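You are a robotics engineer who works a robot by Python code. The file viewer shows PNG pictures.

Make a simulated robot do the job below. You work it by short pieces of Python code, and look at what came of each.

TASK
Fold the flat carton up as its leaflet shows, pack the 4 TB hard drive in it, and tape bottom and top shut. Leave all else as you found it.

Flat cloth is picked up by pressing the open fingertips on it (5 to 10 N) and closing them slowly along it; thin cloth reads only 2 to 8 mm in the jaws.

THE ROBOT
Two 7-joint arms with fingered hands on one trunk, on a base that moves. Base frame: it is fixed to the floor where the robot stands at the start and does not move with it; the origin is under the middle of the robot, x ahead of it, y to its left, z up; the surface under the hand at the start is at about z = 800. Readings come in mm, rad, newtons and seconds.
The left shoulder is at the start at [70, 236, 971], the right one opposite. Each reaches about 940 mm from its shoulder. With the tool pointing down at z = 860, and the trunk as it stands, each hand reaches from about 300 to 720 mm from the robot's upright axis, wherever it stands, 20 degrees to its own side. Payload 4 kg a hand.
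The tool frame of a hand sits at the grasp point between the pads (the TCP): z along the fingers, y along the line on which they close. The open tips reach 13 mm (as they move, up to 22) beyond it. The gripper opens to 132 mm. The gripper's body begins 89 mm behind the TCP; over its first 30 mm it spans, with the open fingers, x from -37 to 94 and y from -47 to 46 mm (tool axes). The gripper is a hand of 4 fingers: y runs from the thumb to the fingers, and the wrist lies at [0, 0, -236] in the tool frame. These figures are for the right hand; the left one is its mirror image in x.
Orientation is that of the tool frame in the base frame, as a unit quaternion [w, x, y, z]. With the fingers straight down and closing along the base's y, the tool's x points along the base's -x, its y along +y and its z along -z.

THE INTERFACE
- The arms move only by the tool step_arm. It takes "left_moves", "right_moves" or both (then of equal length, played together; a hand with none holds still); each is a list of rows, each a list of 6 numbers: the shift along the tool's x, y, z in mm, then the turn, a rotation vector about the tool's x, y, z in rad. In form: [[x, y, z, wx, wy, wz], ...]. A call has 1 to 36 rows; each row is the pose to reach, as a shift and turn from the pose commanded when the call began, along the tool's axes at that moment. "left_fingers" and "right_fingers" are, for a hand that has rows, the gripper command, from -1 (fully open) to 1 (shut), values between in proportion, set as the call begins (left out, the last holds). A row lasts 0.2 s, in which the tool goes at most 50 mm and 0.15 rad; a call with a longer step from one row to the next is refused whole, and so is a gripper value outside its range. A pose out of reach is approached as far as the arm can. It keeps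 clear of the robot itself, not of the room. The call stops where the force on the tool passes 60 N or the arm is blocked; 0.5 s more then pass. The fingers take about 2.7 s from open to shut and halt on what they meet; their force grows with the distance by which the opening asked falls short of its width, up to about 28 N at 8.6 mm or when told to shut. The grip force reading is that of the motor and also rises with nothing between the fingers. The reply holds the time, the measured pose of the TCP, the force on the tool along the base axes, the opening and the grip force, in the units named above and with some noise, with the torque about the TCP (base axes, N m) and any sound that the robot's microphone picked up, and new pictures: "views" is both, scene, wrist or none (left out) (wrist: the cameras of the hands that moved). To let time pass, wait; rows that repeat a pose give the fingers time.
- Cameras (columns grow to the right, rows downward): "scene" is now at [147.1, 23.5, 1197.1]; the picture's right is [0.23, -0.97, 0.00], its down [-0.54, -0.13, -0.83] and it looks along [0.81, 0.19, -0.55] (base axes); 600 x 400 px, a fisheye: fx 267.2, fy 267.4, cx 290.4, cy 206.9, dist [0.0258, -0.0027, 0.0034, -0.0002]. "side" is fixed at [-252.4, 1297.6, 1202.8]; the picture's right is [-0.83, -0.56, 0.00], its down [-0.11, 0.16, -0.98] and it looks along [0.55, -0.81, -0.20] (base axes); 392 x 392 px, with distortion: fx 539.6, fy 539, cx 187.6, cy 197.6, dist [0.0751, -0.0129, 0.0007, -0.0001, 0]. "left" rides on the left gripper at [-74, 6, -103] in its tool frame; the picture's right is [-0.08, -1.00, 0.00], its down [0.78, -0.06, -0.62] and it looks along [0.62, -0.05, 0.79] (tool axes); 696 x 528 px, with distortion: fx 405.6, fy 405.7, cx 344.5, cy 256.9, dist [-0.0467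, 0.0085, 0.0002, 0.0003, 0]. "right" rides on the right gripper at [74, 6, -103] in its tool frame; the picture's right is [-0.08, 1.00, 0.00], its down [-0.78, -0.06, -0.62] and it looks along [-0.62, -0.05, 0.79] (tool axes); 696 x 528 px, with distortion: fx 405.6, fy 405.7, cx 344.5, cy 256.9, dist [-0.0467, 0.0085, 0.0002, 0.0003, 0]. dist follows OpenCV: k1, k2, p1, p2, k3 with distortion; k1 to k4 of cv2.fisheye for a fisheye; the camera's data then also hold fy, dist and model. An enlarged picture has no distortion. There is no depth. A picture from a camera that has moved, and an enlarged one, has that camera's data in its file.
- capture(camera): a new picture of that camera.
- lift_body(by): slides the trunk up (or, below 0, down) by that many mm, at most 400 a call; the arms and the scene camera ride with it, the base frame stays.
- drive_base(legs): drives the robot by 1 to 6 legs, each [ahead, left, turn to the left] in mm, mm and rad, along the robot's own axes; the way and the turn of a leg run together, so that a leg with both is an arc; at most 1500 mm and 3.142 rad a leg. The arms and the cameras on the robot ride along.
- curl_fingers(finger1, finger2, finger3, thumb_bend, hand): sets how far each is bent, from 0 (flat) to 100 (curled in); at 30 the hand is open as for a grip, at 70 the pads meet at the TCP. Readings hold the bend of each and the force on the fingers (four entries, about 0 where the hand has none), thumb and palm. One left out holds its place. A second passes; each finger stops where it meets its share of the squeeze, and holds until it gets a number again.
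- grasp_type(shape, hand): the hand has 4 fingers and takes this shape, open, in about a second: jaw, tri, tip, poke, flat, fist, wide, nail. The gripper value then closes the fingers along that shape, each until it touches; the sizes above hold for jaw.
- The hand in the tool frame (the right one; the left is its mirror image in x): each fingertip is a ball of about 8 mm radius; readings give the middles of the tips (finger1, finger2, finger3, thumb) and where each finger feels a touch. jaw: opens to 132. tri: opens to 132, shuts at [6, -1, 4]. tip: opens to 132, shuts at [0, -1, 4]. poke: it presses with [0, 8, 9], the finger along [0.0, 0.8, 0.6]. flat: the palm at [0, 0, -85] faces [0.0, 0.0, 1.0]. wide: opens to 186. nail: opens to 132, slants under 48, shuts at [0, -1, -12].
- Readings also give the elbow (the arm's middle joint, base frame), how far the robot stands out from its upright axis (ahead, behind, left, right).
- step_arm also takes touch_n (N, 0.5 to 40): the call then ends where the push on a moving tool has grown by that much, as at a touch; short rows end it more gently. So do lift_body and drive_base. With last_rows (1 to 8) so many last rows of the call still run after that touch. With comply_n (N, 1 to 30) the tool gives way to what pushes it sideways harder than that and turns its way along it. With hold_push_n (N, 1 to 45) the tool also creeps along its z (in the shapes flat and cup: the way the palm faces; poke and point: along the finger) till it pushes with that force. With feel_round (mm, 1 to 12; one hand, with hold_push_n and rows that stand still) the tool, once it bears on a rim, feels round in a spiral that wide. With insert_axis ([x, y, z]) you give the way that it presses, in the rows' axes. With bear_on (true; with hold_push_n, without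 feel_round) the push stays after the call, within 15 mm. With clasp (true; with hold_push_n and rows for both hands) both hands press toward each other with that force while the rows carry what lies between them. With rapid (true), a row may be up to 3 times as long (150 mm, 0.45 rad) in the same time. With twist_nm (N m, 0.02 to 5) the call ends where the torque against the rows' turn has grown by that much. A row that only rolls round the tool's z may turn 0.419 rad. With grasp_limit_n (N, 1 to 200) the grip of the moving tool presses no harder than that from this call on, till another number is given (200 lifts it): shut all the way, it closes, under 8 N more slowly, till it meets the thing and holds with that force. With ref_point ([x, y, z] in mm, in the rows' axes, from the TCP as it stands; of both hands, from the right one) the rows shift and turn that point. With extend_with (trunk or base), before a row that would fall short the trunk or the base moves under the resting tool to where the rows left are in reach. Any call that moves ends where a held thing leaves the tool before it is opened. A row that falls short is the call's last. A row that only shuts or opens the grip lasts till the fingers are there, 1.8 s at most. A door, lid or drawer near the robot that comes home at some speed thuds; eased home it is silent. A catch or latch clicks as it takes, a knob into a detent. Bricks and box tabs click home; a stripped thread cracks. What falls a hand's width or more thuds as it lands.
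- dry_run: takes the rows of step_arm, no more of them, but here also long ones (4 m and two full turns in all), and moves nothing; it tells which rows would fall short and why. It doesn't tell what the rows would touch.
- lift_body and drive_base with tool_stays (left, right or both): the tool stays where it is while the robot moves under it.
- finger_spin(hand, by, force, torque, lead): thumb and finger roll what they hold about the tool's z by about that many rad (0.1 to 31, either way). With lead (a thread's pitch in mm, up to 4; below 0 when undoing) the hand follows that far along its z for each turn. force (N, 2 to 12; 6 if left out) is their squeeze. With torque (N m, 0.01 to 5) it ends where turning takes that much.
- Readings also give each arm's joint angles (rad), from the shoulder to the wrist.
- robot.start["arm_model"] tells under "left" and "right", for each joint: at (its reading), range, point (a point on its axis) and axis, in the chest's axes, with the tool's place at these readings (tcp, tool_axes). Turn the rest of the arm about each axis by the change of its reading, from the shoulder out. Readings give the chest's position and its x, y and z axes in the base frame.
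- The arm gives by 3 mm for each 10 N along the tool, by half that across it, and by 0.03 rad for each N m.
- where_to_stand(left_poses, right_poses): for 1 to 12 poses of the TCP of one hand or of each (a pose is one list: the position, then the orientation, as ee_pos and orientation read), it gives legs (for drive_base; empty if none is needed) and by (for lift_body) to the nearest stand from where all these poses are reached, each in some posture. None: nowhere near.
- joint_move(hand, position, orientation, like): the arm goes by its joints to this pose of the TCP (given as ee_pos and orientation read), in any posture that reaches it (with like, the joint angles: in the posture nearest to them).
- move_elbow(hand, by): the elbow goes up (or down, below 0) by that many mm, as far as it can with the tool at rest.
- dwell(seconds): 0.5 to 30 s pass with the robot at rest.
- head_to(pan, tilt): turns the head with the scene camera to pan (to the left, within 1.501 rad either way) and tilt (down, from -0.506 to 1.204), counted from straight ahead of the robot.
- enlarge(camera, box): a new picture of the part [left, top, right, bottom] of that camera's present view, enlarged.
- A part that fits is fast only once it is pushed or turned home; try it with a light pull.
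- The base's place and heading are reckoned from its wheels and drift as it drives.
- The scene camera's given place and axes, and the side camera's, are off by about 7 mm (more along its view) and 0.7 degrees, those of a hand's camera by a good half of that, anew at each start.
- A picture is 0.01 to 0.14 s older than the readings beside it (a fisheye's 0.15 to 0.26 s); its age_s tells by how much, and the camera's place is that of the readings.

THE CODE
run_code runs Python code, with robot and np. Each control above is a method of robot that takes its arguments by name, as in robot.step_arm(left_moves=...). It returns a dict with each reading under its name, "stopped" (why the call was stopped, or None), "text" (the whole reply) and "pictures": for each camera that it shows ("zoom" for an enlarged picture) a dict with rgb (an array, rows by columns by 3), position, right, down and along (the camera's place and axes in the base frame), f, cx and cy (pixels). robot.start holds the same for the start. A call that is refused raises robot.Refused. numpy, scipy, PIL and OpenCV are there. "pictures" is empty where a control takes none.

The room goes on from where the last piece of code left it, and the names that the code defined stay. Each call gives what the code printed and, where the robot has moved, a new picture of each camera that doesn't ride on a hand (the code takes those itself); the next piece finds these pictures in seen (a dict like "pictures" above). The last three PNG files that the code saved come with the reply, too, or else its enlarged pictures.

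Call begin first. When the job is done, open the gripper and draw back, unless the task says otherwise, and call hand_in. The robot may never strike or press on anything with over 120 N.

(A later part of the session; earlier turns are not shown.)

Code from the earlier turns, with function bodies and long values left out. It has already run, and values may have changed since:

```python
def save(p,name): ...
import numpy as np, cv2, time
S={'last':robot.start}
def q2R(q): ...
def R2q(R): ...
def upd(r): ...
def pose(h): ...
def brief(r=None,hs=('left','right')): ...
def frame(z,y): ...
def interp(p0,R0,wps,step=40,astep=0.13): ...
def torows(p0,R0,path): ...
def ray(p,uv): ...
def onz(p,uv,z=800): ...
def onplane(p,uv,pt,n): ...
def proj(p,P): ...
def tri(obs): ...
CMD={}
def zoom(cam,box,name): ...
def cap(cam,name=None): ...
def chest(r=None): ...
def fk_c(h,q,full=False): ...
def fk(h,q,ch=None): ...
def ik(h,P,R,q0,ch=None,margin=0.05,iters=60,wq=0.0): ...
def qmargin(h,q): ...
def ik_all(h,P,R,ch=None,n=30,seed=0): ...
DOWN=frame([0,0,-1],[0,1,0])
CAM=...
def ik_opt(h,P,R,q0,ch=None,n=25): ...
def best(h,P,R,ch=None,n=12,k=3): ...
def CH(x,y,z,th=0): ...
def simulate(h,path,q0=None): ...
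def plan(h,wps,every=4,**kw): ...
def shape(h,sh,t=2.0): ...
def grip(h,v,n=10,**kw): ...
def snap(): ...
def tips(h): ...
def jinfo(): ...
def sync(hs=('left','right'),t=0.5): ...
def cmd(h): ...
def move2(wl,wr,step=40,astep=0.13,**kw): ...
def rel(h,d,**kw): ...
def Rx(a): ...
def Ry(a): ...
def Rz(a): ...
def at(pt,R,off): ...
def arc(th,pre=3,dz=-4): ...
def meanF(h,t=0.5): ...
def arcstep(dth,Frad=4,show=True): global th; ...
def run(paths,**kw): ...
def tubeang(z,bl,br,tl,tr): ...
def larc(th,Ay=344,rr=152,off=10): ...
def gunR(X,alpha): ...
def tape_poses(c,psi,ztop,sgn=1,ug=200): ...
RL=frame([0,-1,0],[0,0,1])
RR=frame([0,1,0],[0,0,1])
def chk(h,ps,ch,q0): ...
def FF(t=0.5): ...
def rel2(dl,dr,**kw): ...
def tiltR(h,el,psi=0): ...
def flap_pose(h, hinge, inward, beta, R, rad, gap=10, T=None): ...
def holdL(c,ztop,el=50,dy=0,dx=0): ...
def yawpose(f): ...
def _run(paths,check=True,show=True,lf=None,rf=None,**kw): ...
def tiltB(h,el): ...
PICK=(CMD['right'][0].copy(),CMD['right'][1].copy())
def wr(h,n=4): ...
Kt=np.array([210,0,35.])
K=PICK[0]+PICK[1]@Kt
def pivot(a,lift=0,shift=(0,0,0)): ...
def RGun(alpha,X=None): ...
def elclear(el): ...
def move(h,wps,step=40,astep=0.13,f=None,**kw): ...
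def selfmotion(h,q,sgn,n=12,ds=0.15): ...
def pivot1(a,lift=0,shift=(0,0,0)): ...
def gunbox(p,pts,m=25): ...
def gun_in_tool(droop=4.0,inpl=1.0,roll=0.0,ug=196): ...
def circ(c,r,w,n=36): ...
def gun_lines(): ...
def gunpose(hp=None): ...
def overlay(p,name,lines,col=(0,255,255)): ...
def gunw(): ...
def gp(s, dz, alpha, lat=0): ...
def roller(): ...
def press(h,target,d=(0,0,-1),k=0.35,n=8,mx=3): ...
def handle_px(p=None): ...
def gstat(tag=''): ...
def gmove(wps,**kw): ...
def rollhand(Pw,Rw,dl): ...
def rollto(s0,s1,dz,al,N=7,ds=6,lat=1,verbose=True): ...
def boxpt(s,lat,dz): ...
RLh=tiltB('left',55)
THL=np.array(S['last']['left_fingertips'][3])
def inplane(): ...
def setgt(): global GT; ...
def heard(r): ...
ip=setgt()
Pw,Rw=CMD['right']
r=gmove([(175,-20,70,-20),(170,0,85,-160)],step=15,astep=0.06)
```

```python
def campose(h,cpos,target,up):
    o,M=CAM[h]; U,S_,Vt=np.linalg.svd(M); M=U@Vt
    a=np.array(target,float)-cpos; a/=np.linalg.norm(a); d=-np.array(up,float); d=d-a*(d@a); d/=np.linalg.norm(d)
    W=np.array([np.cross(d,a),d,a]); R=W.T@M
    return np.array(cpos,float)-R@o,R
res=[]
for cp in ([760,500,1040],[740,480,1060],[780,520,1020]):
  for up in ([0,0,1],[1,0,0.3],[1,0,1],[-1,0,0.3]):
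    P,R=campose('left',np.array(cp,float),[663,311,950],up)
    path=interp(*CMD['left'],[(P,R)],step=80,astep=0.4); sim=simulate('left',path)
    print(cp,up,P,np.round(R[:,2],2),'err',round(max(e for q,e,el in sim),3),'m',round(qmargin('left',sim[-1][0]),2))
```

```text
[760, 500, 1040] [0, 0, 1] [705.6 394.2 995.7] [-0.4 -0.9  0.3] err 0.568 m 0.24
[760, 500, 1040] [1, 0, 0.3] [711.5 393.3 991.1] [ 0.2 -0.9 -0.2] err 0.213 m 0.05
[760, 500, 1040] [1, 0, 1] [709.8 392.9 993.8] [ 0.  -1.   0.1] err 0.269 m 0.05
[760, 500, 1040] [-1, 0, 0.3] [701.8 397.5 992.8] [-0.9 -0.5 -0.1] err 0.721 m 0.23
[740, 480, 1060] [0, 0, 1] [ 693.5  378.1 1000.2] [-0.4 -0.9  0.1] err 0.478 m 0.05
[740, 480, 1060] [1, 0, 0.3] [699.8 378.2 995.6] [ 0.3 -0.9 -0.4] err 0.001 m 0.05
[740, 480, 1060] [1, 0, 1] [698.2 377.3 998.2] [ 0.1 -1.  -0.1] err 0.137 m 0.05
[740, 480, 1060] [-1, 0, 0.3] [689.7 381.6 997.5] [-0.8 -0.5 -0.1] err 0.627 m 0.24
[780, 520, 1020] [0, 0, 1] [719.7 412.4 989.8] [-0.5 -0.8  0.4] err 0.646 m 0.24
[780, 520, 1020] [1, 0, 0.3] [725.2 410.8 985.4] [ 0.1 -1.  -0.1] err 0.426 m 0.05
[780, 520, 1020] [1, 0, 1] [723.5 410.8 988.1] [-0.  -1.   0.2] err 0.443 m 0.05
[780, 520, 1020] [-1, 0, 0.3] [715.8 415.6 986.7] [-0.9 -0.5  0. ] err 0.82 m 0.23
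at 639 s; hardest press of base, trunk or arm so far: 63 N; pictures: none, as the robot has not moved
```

```python
res=[]
for cp in ([735,400,1130],[750,420,1130],[730,440,1100]):
  for ang in range(-90,135,22):
    up=[np.cos(np.radians(ang)),np.sin(np.radians(ang)),0]
    for tg in ([663,311,950],[720,350,950]):
        P,R=campose('left',np.array(cp,float),tg,up)
        path=interp(*CMD['left'],[(P,R)],step=80,astep=0.4); sim=simulate('left',path)
        if max(e for q,e,el in sim)<3e-3: res.append((round(qmargin('left',sim[-1][0]),2),cp,ang,tg,P,R))
res.sort(key=lambda t:-t[0])
for m,cp,ang,tg,P,R in res[:10]: print(m,cp,ang,tg,P,np.round(R[:,2],2))
```

```text
0.56 [735, 400, 1130] -68 [720, 350, 950] [ 727.   361.2 1009.4] [ 0.2 -0.8 -0.6]
0.38 [735, 400, 1130] -68 [663, 311, 950] [ 694.8  342.3 1024.3] [ 0.  -0.8 -0.5]
0.35 [730, 440, 1100] -68 [720, 350, 950] [725.2 370.5 993.9] [ 0.2 -0.9 -0.4]
0.3 [750, 420, 1130] -68 [720, 350, 950] [ 732.9  369.7 1014.7] [ 0.1 -0.8 -0.6]
0.24 [730, 440, 1100] -68 [663, 311, 950] [ 692.5  357.6 1011. ] [ 0.1 -0.9 -0.3]
0.2 [730, 440, 1100] -46 [720, 350, 950] [727.  371.6 993.1] [ 0.4 -0.8 -0.5]
0.16 [735, 400, 1130] -46 [720, 350, 950] [ 728.8  362.3 1008.9] [ 0.4 -0.6 -0.7]
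0.16 [750, 420, 1130] -68 [663, 311, 950] [ 704.4  354.7 1031.1] [ 0.  -0.9 -0.5]
0.15 [750, 420, 1130] -46 [720, 350, 950] [ 734.6  370.8 1014. ] [ 0.3 -0.7 -0.6]
0.07 [750, 420, 1130] -46 [663, 311, 950] [ 705.6  355.4 1030.1] [ 0.1 -0.8 -0.6]
at 639 s; hardest press of base, trunk or arm so far: 63 N; pictures: none, as the robot has not moved
```

```python
m,cp,ang,tg,P,R=res[0]; LOOKFAR=(P,R)
move('left',[([640,450,1090],frame([0.1,-0.7,-0.7],R[:,1])),(P+[8,20,25],R)],f=-1)
pl=cap('left','l.png')
```

```text
t 643.2 stopped: None
left p [731.9, 382.3, 1034.7] z [0.19, -0.76, -0.62] y [0.94, 0.33, -0.11] F [-0.3, -0.1, 0.1] gap 131.9 ff [0.0, 0.0, 0.0, 0.0, 0.0, 0.1]
at 643 s; hardest press of base, trunk or arm so far: 63 N; pictures: scene, side, l.png
```

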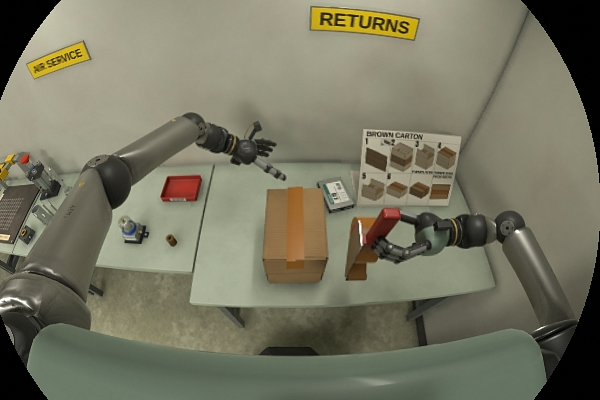

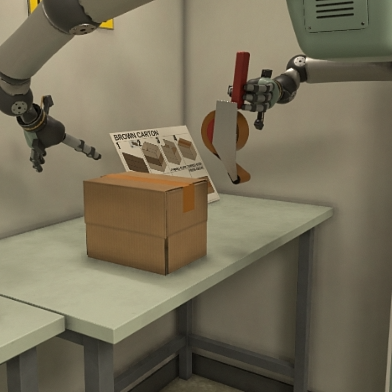

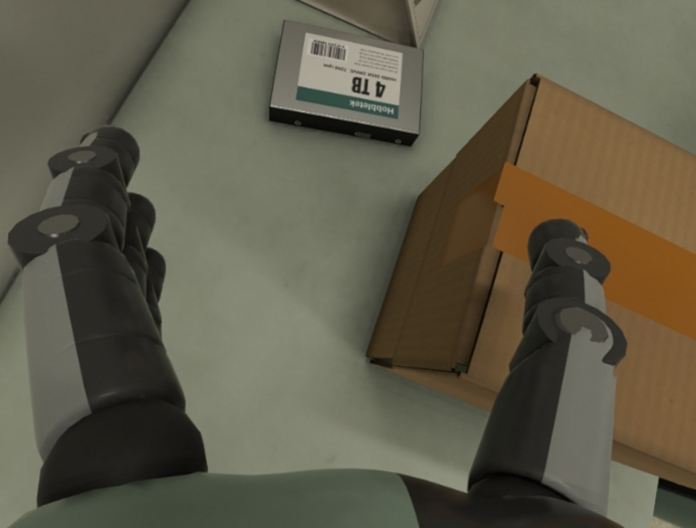

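```python
DRVPIC=pl
move('left',[([640,450,1100],frame([0.1,-0.7,-0.7],CMD['left'][1][:,1])),([520,540,1080],RLh)],show=False)
r=upd(robot.lift_body(by=-90,tool_stays='both')); sync(); print(r['chest position'])
ip=inplane(); print(ip)
def pivotP(a,lift=0,shift=(0,0,0),ip=0):
    R=PICK[1]@Ry(-a); return (K+np.array(shift,float)+[0,0,lift]-R@Kt,R@Rz(-ip))
wp=[([470,40,1100],RGun(90)),([480,-60,1090],frame([0.75,0.66,0],[-0.66,0.75,0])),pivotP(84,60,(70,70,0),ip),pivotP(66,35,(20,20,0),ip),pivotP(50,20,(0,0,0),ip)]
plan('right',wp+[pivotP(a,ip=ip) for a in (48,36,24,12,0)],every=3)
```

```text
[3.6, 332.6, 1347.4]
4.574468085106383
[-0.09, 1.07, 0.13, 1.99, -1.06, 0.94, -1.07] 0.0 [  89.9 -209.5 1180.4]
[0.35, 1.16, -0.43, 1.55, -1.19, 1.16, -1.32] 0.001 [ 151.7 -216.9 1216.1]
[0.0, 1.11, -0.03, 1.52, -1.1, 1.07, -1.21] 0.001 [ 104.9 -213.6 1190.6]
[-0.38, 0.85, 0.5, 1.71, -0.98, 0.78, -1.03] 0.0 [  17.3 -174.3 1134.1]
[-0.53, 0.62, 0.73, 1.87, -0.87, 0.54, -0.96] 0.0 [ -44.3 -123.  1102.2]
[-0.64, 0.47, 0.88, 1.96, -0.77, 0.36, -0.95] 0.0 [ -89.7  -82.8 1095.4]
[-0.68, 0.58, 0.93, 1.94, -0.81, 0.16, -0.87] 0.0 [ -86.6 -115.1 1119.6]
[-0.65, 0.83, 0.83, 1.85, -0.91, -0.03, -0.72] 0.0 [ -41.1 -175.4 1160. ]
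[-0.48, 1.05, 0.53, 1.71, -0.93, -0.15, -0.59] 0.0 [  24.6 -213.5 1194.2]
[0.3, 1.15, -0.26, 1.4, -1.14, -0.27, -0.47] 0.001 [ 146.3 -217.3 1214. ]
[0.84, 0.84, -0.6, 0.75, -1.35, -0.52, -0.68] 0.001 [ 273.1 -148.8 1202. ]
[1.04, 0.67, -0.72, 0.32, -1.28, -0.57, -0.9] 0.001 [ 330.4 -101.8 1222.5]
every row is in reach
right fingertips at the last pose, as now bent (base frame): [[558.0, -199.0, 830.0], [581.0, -194.0, 831.0], [603.0, -189.0, 831.0], [590.0, -226.0, 833.0]]
at 650 s; hardest press of base, trunk or arm so far: 63 N; pictures: scene, side
```

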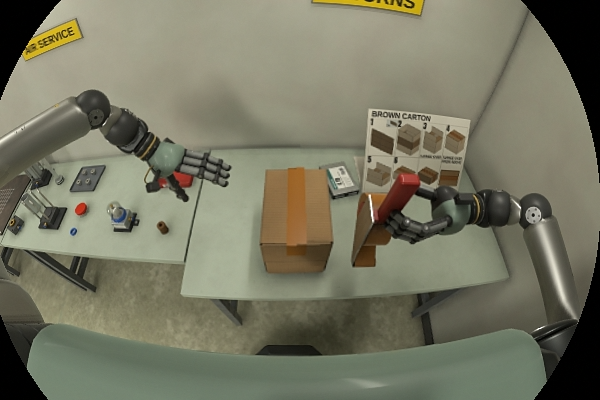

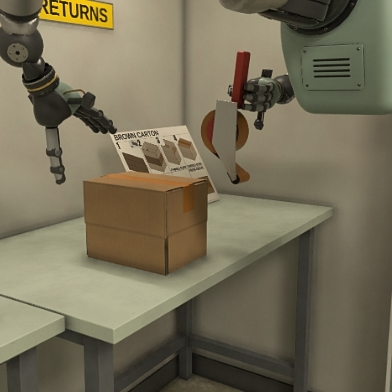

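```python
r=upd(robot.lift_body(by=-60,tool_stays='both')); sync()
move('right',wp,step=20,astep=0.07); jinfo()
for lift in (14,10,7,4,1,-2,-5):
    move('right',[pivotP(50,lift,ip=ip)],step=3,show=False); F=meanF('right'); print(lift,F)
    if F[2]>-3.4: break
zb=zoom('side',[200,110,330,240],'z1.png')
```

```text
t 661.0 stopped: None
right p [484.2, -229.7, 1002.5] z [0.75, 0.16, -0.65] y [-0.26, 0.97, -0.06] F [-0.3, 0.2, -3.9] gap 16.8 ff [12.9, 8.2, 6.7, 0.0, 27.6, 0.0]
left q [1.981, 1.056, -1.946, 1.848, -1.009, 0.59, 0.953] elbow [252.5, 857.3, 1359.3]
right q [-0.688, 0.991, 0.929, 1.88, -1.023, -0.044, -0.527] elbow [-19.9, -207.5, 1146.1]
14 [ 0.  -0.5 -4.4]
10 [-0.2 -0.3 -4.1]
7 [-0.2  0.3 -4.2]
4 [-0.1 -0.2 -4.5]
1 [ 0.1  0.1 -3.7]
-2 [ 0.7 -0.3 -1.2]
at 668 s; hardest press of base, trunk or arm so far: 63 N; pictures: scene, side, z1.png
```

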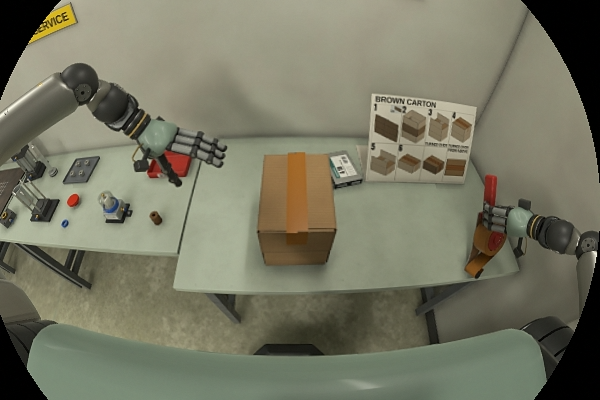

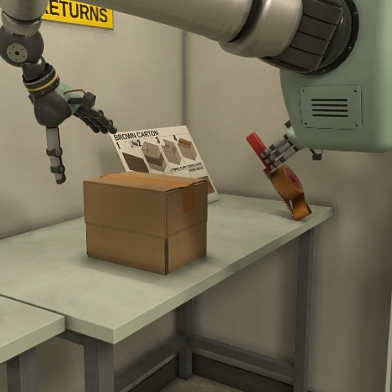

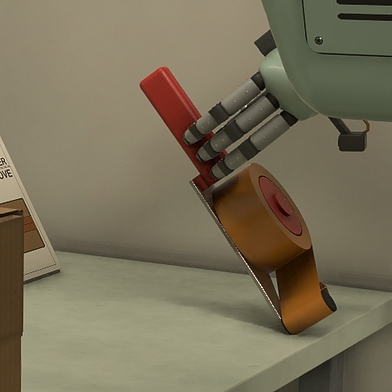

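```python
for a in (40,30,20,10,4):
    move('right',[pivotP(a,0.5,ip=ip)],step=8,astep=0.04,show=False); print(a,meanF('right'))
for a,l in ((2,0.5),(1,0),(0,0),(0,-1.5),(0,-3)):
    move('right',[pivotP(a,l,ip=ip)],step=3,show=False); F=meanF('right'); print(a,l,F)
    if F[2]>-0.5: break
zb=zoom('side',[190,150,310,240],'z1.png'); jinfo()
```

```text
40 [ 0.   0.2 -3. ]
30 [ 0.9 -0.4 -1.4]
20 [ 0.1  0.1 -2.1]
10 [-0.4 -0.1 -2. ]
DRY: right hand would fall short: row 3 (row 3: joint 1 at its end (1 is at the shoulder); short by 11.0 mm and 0.052 rad; another posture of the arm reaches the last pose; with extend_with the robot looks for a place from which the rows are in reach)
right fingertips at the last pose, as now bent (base frame): [[554.0, -201.0, 843.0], [576.0, -194.0, 845.0], [599.0, -189.0, 846.0], [586.0, -227.0, 847.0]]
Traceback (most recent call last):
  File "code109", line 3, in <module>
    move('right',[pivotP(a,0.5,ip=ip)],step=8,astep=0.04,show=False); print(a,meanF('right'))
    ~~~~^^^^^^^^^^^^^^^^^^^^^^^^^^^^^^^^^^^^^^^^^^^^^^^^^^^^^^^^^^^^
  File "code75", line 12, in move
    return run({h:path},**kw)
  File "code32", line 6, in run
    r=_run(paths,**kw)
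  File "code60", line 14, in _run
    if 'would fall short' in t: print('DRY:',t); raise RuntimeError('out of reach')
                                                 ^^^^^^^^^^^^^^^^^^^^^^^^^^^^^^^^^^
RuntimeError: out of reach
at 676 s; hardest press of base, trunk or arm so far: 63 N; pictures: scene, side
```

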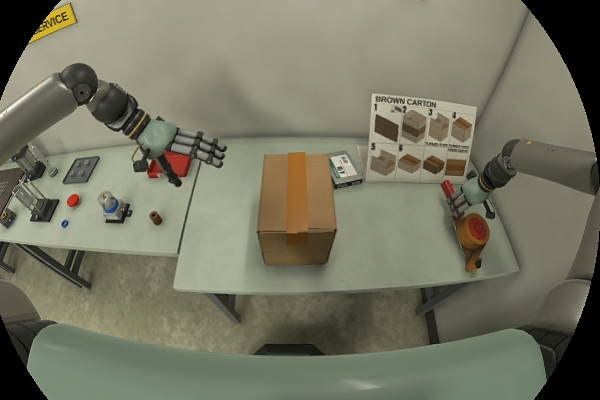

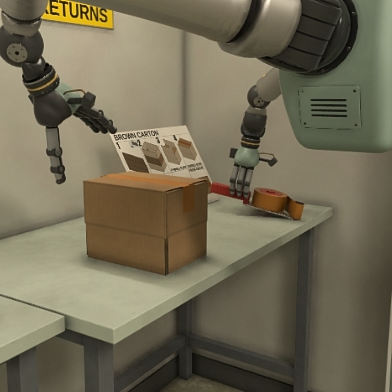

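```python
jinfo(); q=np.array(S['last']['right_joint angles'])
for sg in (-1,1):
    print(sg)
    for qq,e,el in selfmotion('right',q,sg,14,0.25): print(np.round(qq,2).tolist(),round(e,3),el,round(elclear(el)))
```

```text
left q [1.983, 1.059, -1.944, 1.854, -1.011, 0.588, 0.955] elbow [251.4, 857.8, 1357.1]
right q [-1.155, 2.206, 0.372, 1.328, -0.586, 0.377, 0.215] elbow [280.4, -172.3, 1347.1]
-1
[-1.1, 2.29, 0.18, 1.35, -0.41, 0.42, 0.34] 0.001 [ 297.  -159.2 1366. ] 193
[-1.1, 2.3, 0.17, 1.35, -0.4, 0.42, 0.35] 0.0 [ 297.6 -158.6 1366.2] 194
[-1.1, 2.3, 0.17, 1.35, -0.4, 0.42, 0.35] 0.0 [ 297.6 -158.6 1366.2] 194
[-1.1, 2.3, 0.17, 1.35, -0.4, 0.42, 0.35] 0.0 [ 297.6 -158.6 1366.2] 194
[-1.1, 2.3, 0.17, 1.35, -0.4, 0.42, 0.35] 0.0 [ 297.6 -158.6 1366.2] 194
[-1.1, 2.3, 0.17, 1.35, -0.4, 0.42, 0.35] 0.0 [ 297.6 -158.6 1366.2] 194
[-1.1, 2.3, 0.17, 1.35, -0.4, 0.42, 0.35] 0.0 [ 297.6 -158.6 1366.2] 194
[-1.1, 2.3, 0.17, 1.35, -0.4, 0.42, 0.35] 0.0 [ 297.6 -158.6 1366.2] 194
[-1.1, 2.3, 0.17, 1.35, -0.4, 0.42, 0.35] 0.0 [ 297.6 -158.6 1366.2] 194
[-1.1, 2.3, 0.17, 1.35, -0.4, 0.42, 0.35] 0.0 [ 297.6 -158.6 1366.2] 194
[-1.1, 2.3, 0.17, 1.35, -0.4, 0.42, 0.35] 0.0 [ 297.6 -158.6 1366.2] 194
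[-1.1, 2.3, 0.17, 1.35, -0.4, 0.42, 0.35] 0.0 [ 297.6 -158.6 1366.2] 194
[-1.1, 2.3, 0.17, 1.35, -0.4, 0.42, 0.35] 0.0 [ 297.6 -158.6 1366.2] 194
[-1.1, 2.3, 0.17, 1.35, -0.4, 0.42, 0.35] 0.0 [ 297.6 -158.6 1366.2] 194
1
[-1.1, 2.3, 0.17, 1.35, -0.4, 0.42, 0.35] 0.0 [ 297.5 -158.6 1366.2] 194
[-1.08, 2.37, 0.04, 1.36, -0.25, 0.45, 0.46] 0.0 [ 310.4 -142.9 1377.3] 214
[-1.08, 2.45, -0.09, 1.37, -0.09, 0.46, 0.57] 0.0 [ 324.1 -125.2 1384.8] 237
[-1.09, 2.52, -0.19, 1.37, 0.04, 0.46, 0.66] 0.001 [ 335.  -110.7 1387.9] 255
[-1.09, 2.52, -0.19, 1.37, 0.04, 0.46, 0.66] 0.0 [ 335.1 -110.7 1387.7] 255
[-1.09, 2.52, -0.19, 1.37, 0.04, 0.46, 0.66] 0.0 [ 335.1 -110.7 1387.7] 255
[-1.09, 2.52, -0.19, 1.37, 0.04, 0.46, 0.66] 0.0 [ 335.1 -110.7 1387.7] 255
[-1.09, 2.52, -0.19, 1.37, 0.04, 0.46, 0.66] 0.0 [ 335.1 -110.7 1387.7] 255
[-1.09, 2.52, -0.19, 1.37, 0.04, 0.46, 0.66] 0.0 [ 335.1 -110.7 1387.7] 255
[-1.09, 2.52, -0.19, 1.37, 0.04, 0.46, 0.66] 0.0 [ 335.1 -110.7 1387.7] 255
[-1.09, 2.52, -0.19, 1.37, 0.04, 0.46, 0.66] 0.0 [ 335.1 -110.7 1387.7] 255
[-1.09, 2.52, -0.19, 1.37, 0.04, 0.46, 0.66] 0.0 [ 335.1 -110.7 1387.7] 255
[-1.09, 2.52, -0.19, 1.37, 0.04, 0.46, 0.66] 0.0 [ 335.1 -110.7 1387.7] 255
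[-1.09, 2.52, -0.19, 1.37, 0.04, 0.46, 0.66] 0.0 [ 335.1 -110.7 1387.7] 255
at 676 s; hardest press of base, trunk or arm so far: 63 N; pictures: none, as the robot has not moved
```

```python
r=upd(robot.lift_body(by=-100,tool_stays='both')); sync(); print(r['stopped'],r['chest position']); jinfo()
for a,l in ((6,0.5),(3,0.5),(1.5,0.5),(0,0),(0,-1.5),(0,-3)):
    move('right',[pivotP(a,l,ip=ip)],step=4,show=False); F=meanF('right'); print(a,l,F)
    if F[2]>-0.5: break
zb=zoom('side',[190,150,310,240],'z1.png'); jinfo()
```

```text
None [3.9, 331.8, 1188.4]
left q [2.159, 1.018, -1.883, 1.798, -1.171, 0.74, 0.986] elbow [248.1, 852.3, 1298.7]
right q [-0.86, 2.204, 0.283, 1.415, -0.757, 0.456, 0.183] elbow [258.0, -176.8, 1304.8]
6 0.5 [-0.6  0.4 -1.4]
3 0.5 [ 0.2 -0.1 -1.3]
1.5 0.5 [ 0.7  0.6 -0.8]
0 0 [-1.2  0.3  4. ]
left q [2.157, 1.019, -1.883, 1.798, -1.171, 0.74, 0.986] elbow [245.6, 849.9, 1296.7]
right q [-1.091, 2.384, 0.305, 1.196, -0.766, 0.623, 0.211] elbow [316.2, -133.0, 1281.8]
at 685 s; hardest press of base, trunk or arm so far: 63 N; pictures: scene, side, z1.png
```

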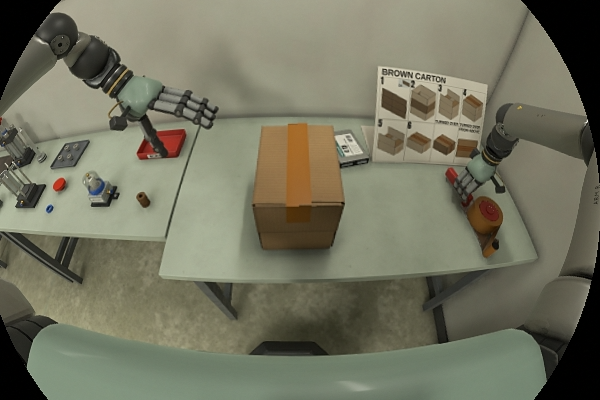

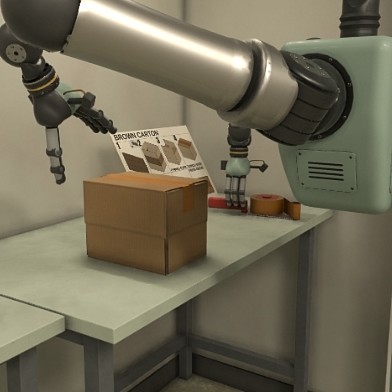

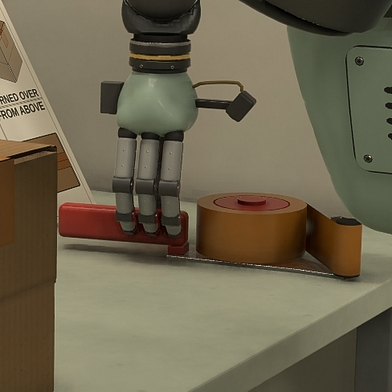

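```python
rel('right',[0,0,1],show=False)
grip('right',0.25,8)
rel('right',[0,0,70],step=10); pr=cap('right','r.png'); Hh=onz(pr,[(347,62)],846)
GUNPIC2=pr
move('right',[([540,-100,1020],DOWN),([500,0,1040],DOWN)],show=False)
r=upd(robot.lift_body(by=140)); sync(); brief(); jinfo()
```

```text
t 690.9 stopped: None
right p [584.2, -207.3, 905.1] z [-0.0, 0.0, -1.0] y [-0.28, 0.96, 0.0] F [-0.5, -1.1, -0.1] gap 48.0 ff [0.0, 0.1, 0.1, 0.1, 0.0, 0.0]
t 695.8 stopped: None
left p [518.9, 539.7, 1219.2] z [0.0, -0.57, -0.82] y [0.0, -0.82, 0.57] F [0.2, -0.5, 0.7] gap 131.9 ff [0.0, 0.0, 0.0, 0.1, 0.1, 0.0]
right p [501.6, 0.0, 1179.0] z [0.0, -0.0, -1.0] y [-0.01, 1.0, -0.0] F [0.7, -0.3, -0.1] gap 48.0 ff [0.1, 0.1, 0.0, 0.1, 0.1, 0.0]
left q [2.157, 1.018, -1.881, 1.796, -1.173, 0.742, 0.986] elbow [247.5, 849.4, 1435.9]
right q [-0.518, 2.419, 0.553, 1.883, -1.173, 0.616, 0.894] elbow [229.6, -119.3, 1551.3]
at 696 s; hardest press of base, trunk or arm so far: 63 N; pictures: scene, side, r.png
```

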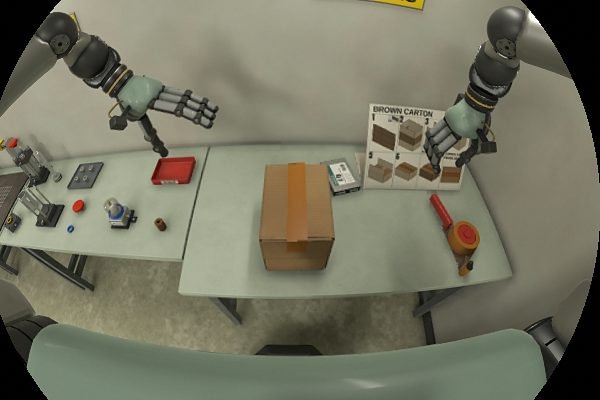

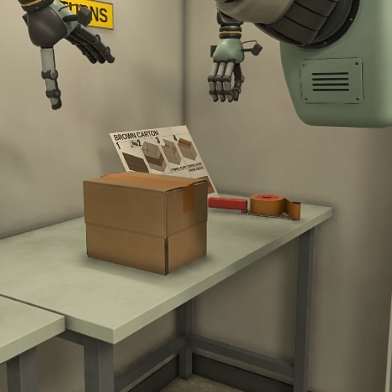

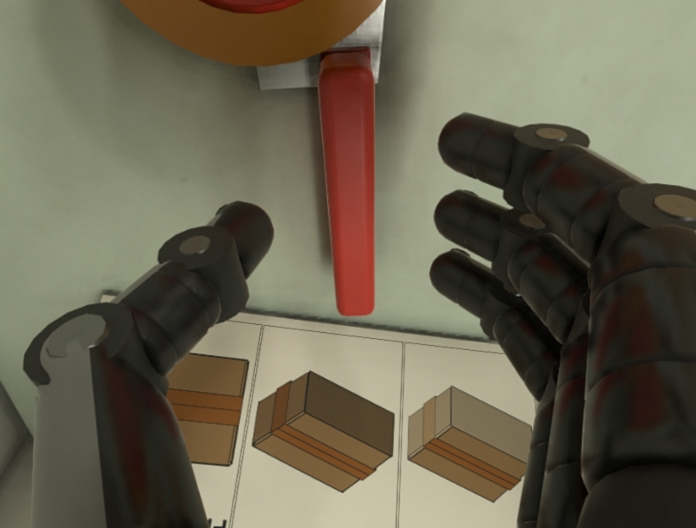

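```python
z=zoom('scene',[240,150,360,290],'z0.png')
RL0=Ry(-90)@RL; RR0=Ry(-90)@RR
q,e,el=ik_opt('right',[520,90,1080],RR0,[0.8,0.9,-1.5,1.4,0,1.2,-0.7]); print(np.round(q,2).tolist(),e,el)
r=upd(robot.joint_move(hand='right',position=[520,90,1080],orientation=R2q(RR0),like=[float(v) for v in q])); print(r['stopped']); sync(); jinfo()
move('left',[([520,520,1120],RL),([520,510,1080],RL0)],f=-0.3)
grip('right',-0.3,5); jinfo()
```

```text
[0.94, 1.18, -1.33, 1.46, -0.32, 1.29, -0.72] 0.0008425515179592142 [ 207.  -213.  1238.5]
None
left q [2.155, 1.018, -1.881, 1.798, -1.171, 0.74, 0.986] elbow [246.4, 850.2, 1435.5]
right q [0.915, 1.185, -1.3, 1.461, -0.358, 1.285, -0.75] elbow [205.1, -213.6, 1238.1]
t 705.4 stopped: None
left p [520.1, 507.6, 1079.8] z [-0.0, -1.0, 0.0] y [-1.0, 0.0, 0.0] F [-0.1, -0.2, -0.6] gap 85.4 ff [0.0, 0.1, 0.0, 0.1, 0.0, 0.0]
left q [1.344, 1.082, -2.044, 1.55, 0.487, 1.112, -0.216] elbow [246.2, 865.2, 1275.1]
right q [0.92, 1.185, -1.311, 1.461, -0.344, 1.286, -0.742] elbow [202.8, -213.5, 1236.7]
at 707 s; hardest press of base, trunk or arm so far: 63 N; pictures: scene, side, z0.png
```

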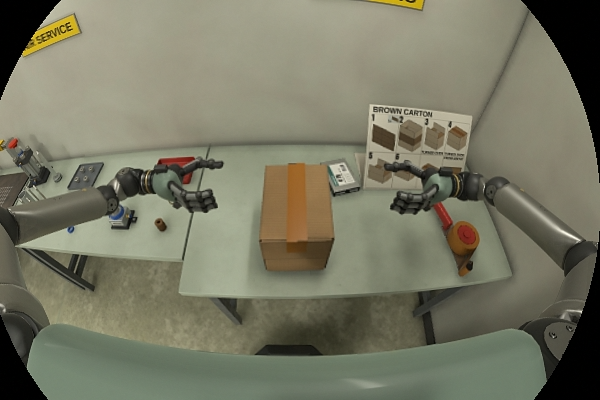

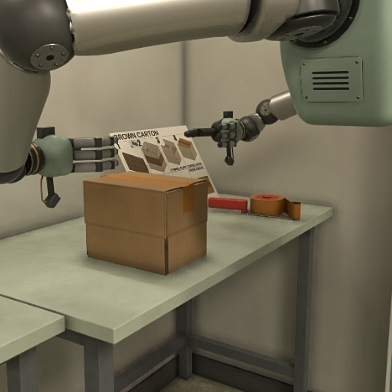

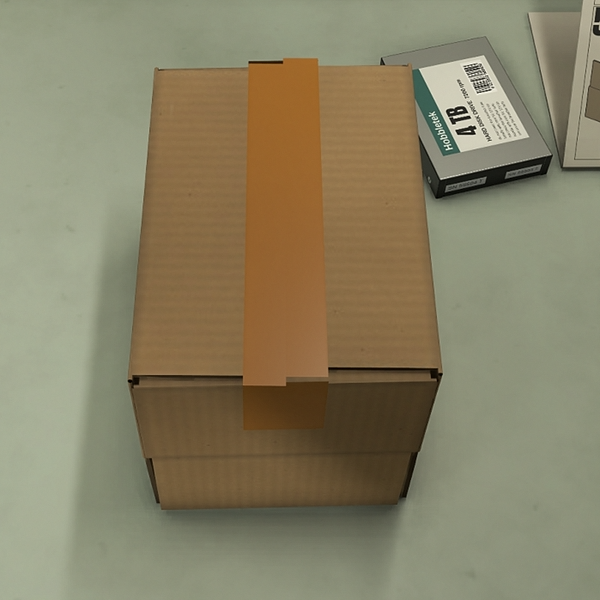

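```python
Hc=onz(z,[(128,380),(442,374),(154,68),(411,66)],989); print(Hc); BC=Hc.mean(0); d=(Hc[2]+Hc[3]-Hc[0]-Hc[1]); print(BC,np.degrees(np.arctan2(d[1],d[0])))
cy=BC[1]-3.5; cx=BC[0]+1
for h,R0_,s in (('left',RL0,1),('right',RR0,-1)):
    y=cy+s*100
    wps=[([cx,y+s*25,1040],R0_),([cx,y+s*25,915],R0_),([cx,y,915],R0_),([cx,y,1000],R0_),([cx,y,1000],Ry(90)@R0_),([cx,y,1000],Ry(180)@R0_),([cx,y,876],Ry(180)@R0_)]
    sim=simulate(h,interp(*CMD[h],wps,60,0.3)); print(h,max(e for q,e,el in sim),min(qmargin(h,q) for q,e,el in sim),np.round(sim[-1][0],2).tolist(),sim[-1][2])
move2([([cx,cy+128,1040],RL0),([cx,cy+125,915],RL0)],[([cx,cy-128,1040],RR0),([cx,cy-125,915],RR0)],step=25)
zb=zoom('scene',[200,150,400,300],'z1.png')
```

```text
[[419.1 406.5 989. ]
 [423.9 233.9 989. ]
 [656.1 406.8 989. ]
 [659.1 233.3 989. ]]
[539.5 320.1 989. ] -0.04579437159326376
left 0.0002765090666637521 0.5396468595353867 [0.79, 0.58, -1.46, 0.91, -0.29, 1.24, 2.14] [ 289.4  735.3 1116.8]
right 0.0007208241921558511 0.2100926441821669 [0.86, 0.45, -1.4, 0.54, -1.07, 1.4, 1.45] [ 324.2  -25.2 1121.1]
t 710.1 stopped: None
left p [544.1, 441.5, 913.4] z [-0.01, -1.0, 0.0] y [-1.0, 0.01, -0.0] F [0.7, 0.2, 0.7] gap 85.4 ff [0.0, 0.0, 0.0, 0.0, 0.0, 0.0]
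right p [541.0, 192.2, 914.6] z [0.0, 1.0, 0.0] y [-1.0, 0.0, 0.0] F [0.2, 1.5, 0.3] gap 84.3 ff [0.0, 0.1, 0.0, 0.0, 0.1, 0.1]
at 710 s; hardest press of base, trunk or arm so far: 63 N; pictures: scene, side, z1.png
```

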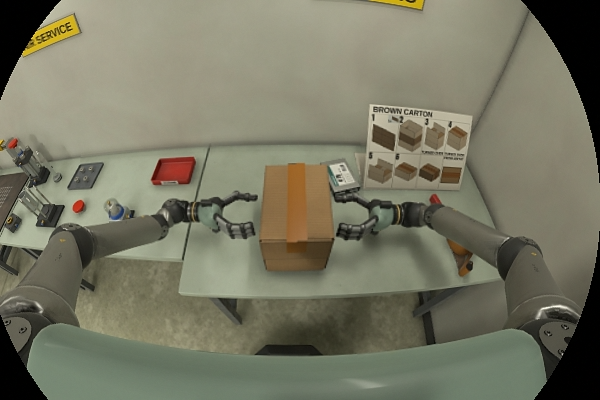

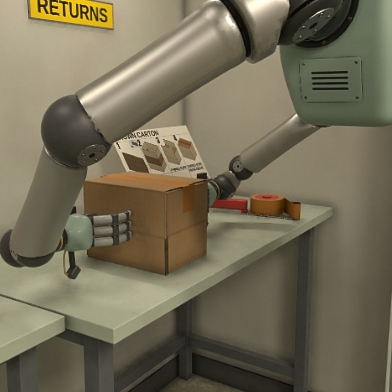

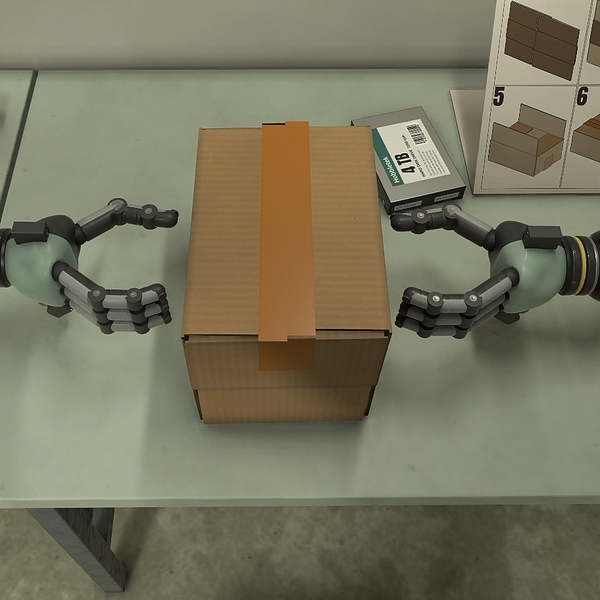

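```python
rel2([0,-16,4],[0,16,4],step=5,show=False)
for i in range(12):
    rel2([0,-1.2,0],[0,1.2,0],show=False); a,b=FF(); print(a,b,S['last']['left_finger forces'],S['last']['right_finger forces'])
    if a[1]>7 and b[1]<-7: break
print(pose('left')[0],pose('right')[0])
rel2([0,0,25],[0,0,25],step=8); print(FF())
```

```text
[0.1 0.1 0.4] [-0.2 -0.2  0.3] [0.0, 0.0, 0.0, 0.0, 0.1, 0.1] [0.0, 0.1, 0.0, 0.0, 0.0, 0.0]
[ 0.2 -0.1  0.3] [ 0.2 -0.1  0.1] [0.1, 0.0, 0.0, 0.1, 0.1, 0.0] [0.1, 0.0, 0.1, 0.0, 0.1, 0.0]
[-0.2 -0.2  0. ] [ 0.4 -0.1 -0.1] [0.0, 0.0, 0.0, 0.0, 0.1, 0.1] [0.0, 0.0, 0.0, 0.0, 0.0, 0.0]
[-0.   0.1 -0.2] [ 0.2 -0.2  0.1] [0.0, 0.1, 0.0, 0.0, 0.1, 0.0] [0.0, 0.0, 0.0, 0.0, 0.0, 0.0]
[ 0.2  0.2 -0.3] [ 0.4 -0.1 -0.1] [0.0, 0.0, 0.1, 0.0, 0.1, 0.1] [0.1, 0.0, 0.2, 0.0, 0.0, 0.0]
[-0.3  2.9  0. ] [ 0.1 -2.6  0.5] [0.5, 0.8, 1.0, 0.0, 0.3, 0.0] [0.0, 0.3, 2.3, 0.0, 0.0, 0.0]
[0.4 4.6 0.3] [-0.4 -5.4  0.6] [4.2, 0.0, 0.0, 0.0, 0.2, 0.0] [0.1, 1.7, 3.3, 0.0, 0.2, 0.0]
[0.9 6.3 0.6] [-0.2 -6.7  1.2] [0.1, 5.6, 0.0, 0.0, 0.9, 0.0] [0.6, 2.4, 3.2, 0.0, 0.5, 0.1]
[ 0.5  9.2 -0.6] [ 0.6 -9.3  3.3] [1.5, 5.6, 0.2, 0.0, 2.4, 0.0] [2.0, 0.0, 5.6, 0.0, 1.8, 0.0]
[541.4 418.5 918.9] [540.8 213.  920.3]
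t 722.5 stopped: None
left p [540.7, 418.7, 942.7] z [-0.01, -1.0, -0.0] y [-1.0, 0.01, -0.0] F [0.4, 8.6, -0.7] gap 86.3 ff [0.3, 0.8, 5.8, 0.0, 1.3, 0.0]
right p [540.9, 214.3, 942.8] z [-0.0, 1.0, 0.0] y [-1.0, -0.0, 0.01] F [0.2, -7.9, -1.0] gap 85.6 ff [0.4, 0.1, 6.1, 0.1, 1.7, 0.0]
(array([-0.2,  8.5, -0.8]), array([ 0.6, -8.7, -0.7]))
at 723 s; hardest press of base, trunk or arm so far: 63 N; pictures: scene, side
```

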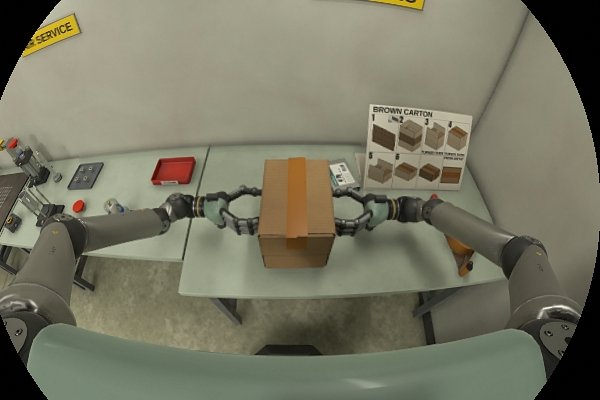

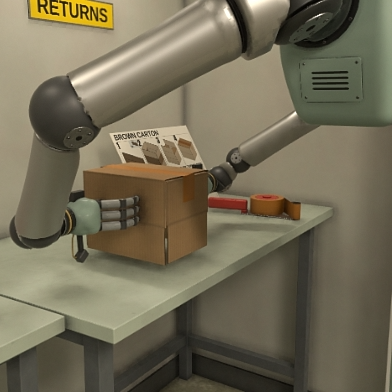

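```python
yl=CMD['left'][0][1]; yr=CMD['right'][0][1]
def both(x,z,a): return [([x,yl,z],Ry(a)@RL0)],[([x,yr,z],Ry(a)@RR0)]
move2(*both(535,1005,0),step=15,show=False)
for a in (45,90,135,180):
    move2(*both(532,1005,a),astep=0.07,show=False); print(a,*FF())
move2(*both(532,895,180),step=12); print(FF()); jinfo()
zb=zoom('side',[70,120,230,280],'z3.png')
```

```text
45 [-0.1 10.3 -1.1] [  0.1 -10.1  -0.2]
90 [ 0.2 10.2 -1.3] [ -0.1 -10.9   0. ]
135 [-0.3  8.9 -1.1] [ 0.  -9.3 -0. ]
180 [ 0.2  9.9 -0.7] [-0.2 -9.7 -1. ]
t 740.9 stopped: None
left p [532.3, 418.6, 895.0] z [0.01, -1.0, -0.0] y [1.0, 0.01, 0.01] F [0.5, 8.1, -1.4] gap 85.5 ff [3.4, 0.5, 2.6, 0.0, 1.6, 0.1]
right p [533.5, 215.4, 893.0] z [0.01, 1.0, 0.0] y [1.0, -0.01, 0.01] F [0.7, -8.3, -0.4] gap 84.9 ff [3.1, 2.2, 1.1, 0.0, 1.8, 0.1]
(array([ 0.1,  9.4, -0.9]), array([-0.4, -9.1, -0.1]))
left q [0.77, 0.677, -1.408, 1.075, -0.318, 1.157, 2.145] elbow [271.8, 764.0, 1125.4]
right q [0.763, 0.576, -1.152, 0.78, -1.117, 1.189, 1.473] elbow [292.0, -64.9, 1116.1]
at 741 s; hardest press of base, trunk or arm so far: 63 N; pictures: scene, side, z3.png
```

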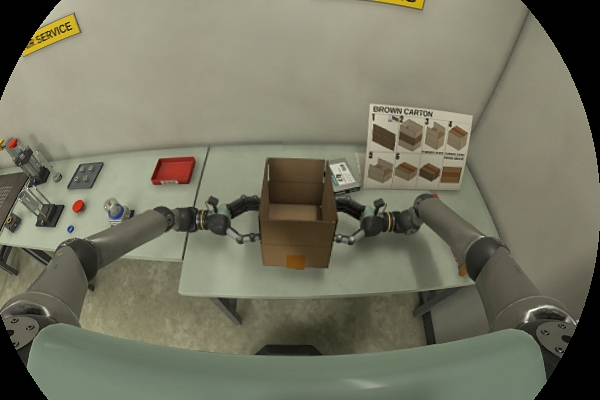

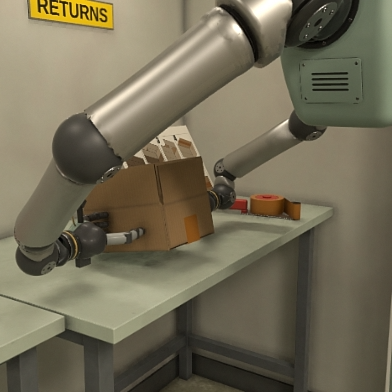

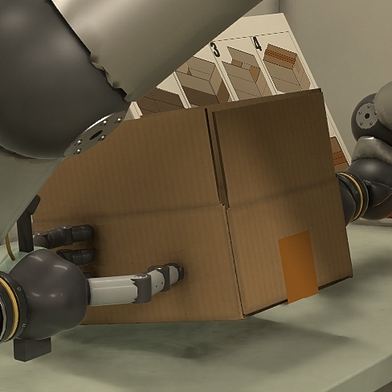

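```python
print(onplane(zb,[(240,318),(207,108),(90,323)],[0,404,0],[0,1,0]))
move2(*both(532,897,169),astep=0.04); print(FF())
zb=zoom('side',[70,120,230,280],'z3.png')
```

```text
[[ 407.   404.   865.1]
 [ 440.5  404.  1047.2]
 [ 584.4  404.   829.7]]
t 742.9 stopped: None
left p [531.6, 418.9, 895.7] z [0.01, -1.0, -0.0] y [0.98, 0.01, 0.19] F [-0.2, 8.6, -1.1] gap 86.4 ff [3.8, 0.5, 3.4, 0.1, 1.7, 0.1]
right p [534.4, 214.7, 897.1] z [0.01, 1.0, 0.0] y [0.98, -0.01, 0.19] F [-0.4, -8.8, -0.1] gap 86.7 ff [4.5, 0.0, 3.6, 0.1, 1.4, 0.1]
(array([-0.7,  9.1, -0.7]), array([ 0.2, -9.4, -0.2]))
at 743 s; hardest press of base, trunk or arm so far: 63 N; pictures: scene, side, z3.png
```

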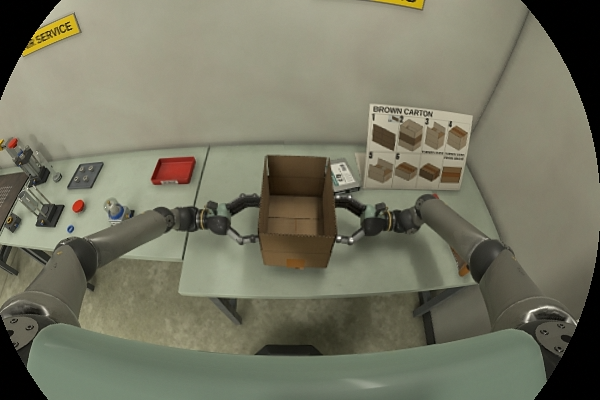

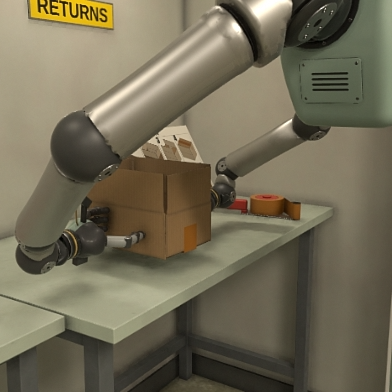

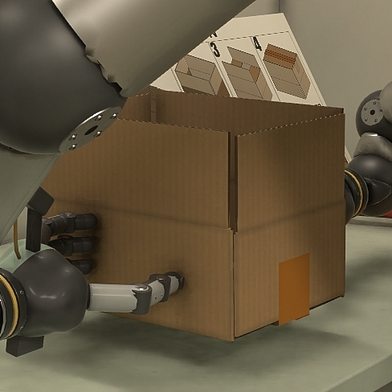

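```python
print(onplane(zb,[(233,341),(233,133),(110,317)],[0,404,0],[0,1,0]))
rel2([0,0,-12],[0,0,-12],step=4,show=False); a,b=FF(); print(a,b)
for i in range(14):
    rel2([0,0,-2],[0,0,-2],show=False); a,b=FF(); print(pose('left')[0][2],a,b)
    if a[2]+b[2]>0.8: break
zb=zoom('side',[20,130,230,300],'z3.png')
```

```text
[[ 414.8  404.   842.7]
 [ 412.9  404.  1027.9]
 [ 558.7  404.   840.1]]
[ 0.   6.9 -0.3] [ 0.2 -7.2 -0.4]
882.3 [-0.1  8.1 -0.9] [-0.1 -8.3 -0.5]
879.9 [ 0.3  8.5 -0.7] [-0.2 -8.4 -0.3]
878.0 [-0.1  7.  -0.3] [-0.  -7.1 -0.6]
876.7 [ 0.3  7.  -0.7] [-0.1 -6.9 -0.5]
874.2 [-0.1  8.  -0.5] [ 0.4 -8.6  0.4]
872.1 [-0.5  8.2 -0.9] [ 0.5 -8.1  0.1]
871.3 [-0.6  9.3 -0.6] [ 0.8 -9.6  0.5]
867.0 [ 0.2  7.5 -0.4] [-0.  -7.1 -0.4]
865.7 [-0.2  8.1  0.8] [-0.1 -8.2 -0.2]
865.8 [ 0.4  7.5 -0.4] [-0.3 -7.5 -0.2]
861.7 [ 0.1  7.  -0.5] [-0.2 -7.2 -0.5]
860.7 [0.3 8.6 1. ] [ 0.5 -9.3 -0.5]
858.7 [-0.8  8.7  1. ] [-0.4 -8.7  0.4]
at 761 s; hardest press of base, trunk or arm so far: 63 N; pictures: scene, side, z3.png
```

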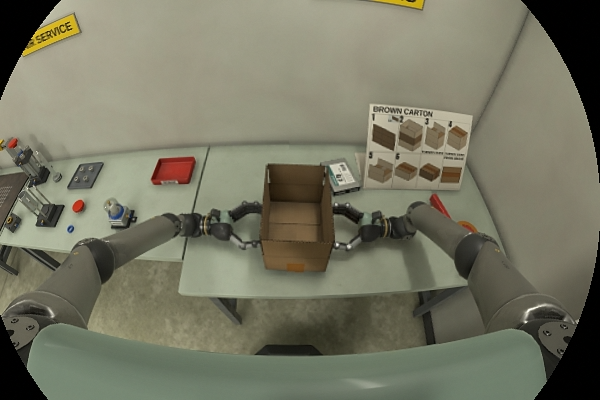

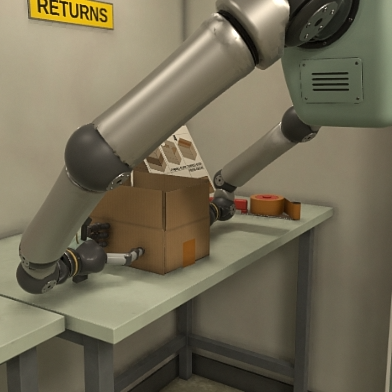

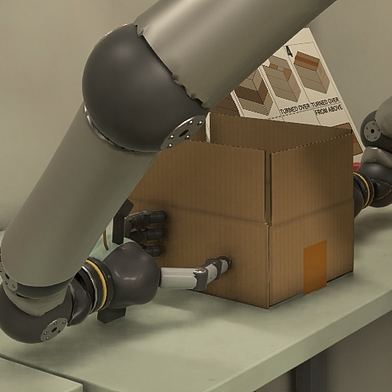

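```python
rel2([0,8,2],[0,-8,2],step=2,show=False,stop_ok=True)
rel2([0,25,20],[0,-25,20],step=10,show=False)
move2([([520,480,1060],RL),([480,560,1120],tiltB('left',45))],[([520,150,1060],RR),([560,150,1120],tiltB('right',60))],show=False)
zb=zoom('scene',[310,140,390,210],'z1.png'); z=zoom('scene',[240,150,360,290],'z2.png')
D=onz(DRVPIC,[(283,20),(422,47),(419,133),(270,108)],825); print(D)
print(onz(DRVPIC,[(415,47),(422,47)],800))
```

```text
[[854.2 139.7 825. ]
 [721.5  96.9 825. ]
 [692.4 189.8 825. ]
 [825.4 231.7 825. ]]
[[727.2  76.5 800. ]
 [720.2  72.3 800. ]]
at 768 s; hardest press of base, trunk or arm so far: 63 N; pictures: scene, side, z1.png, z2.png
```

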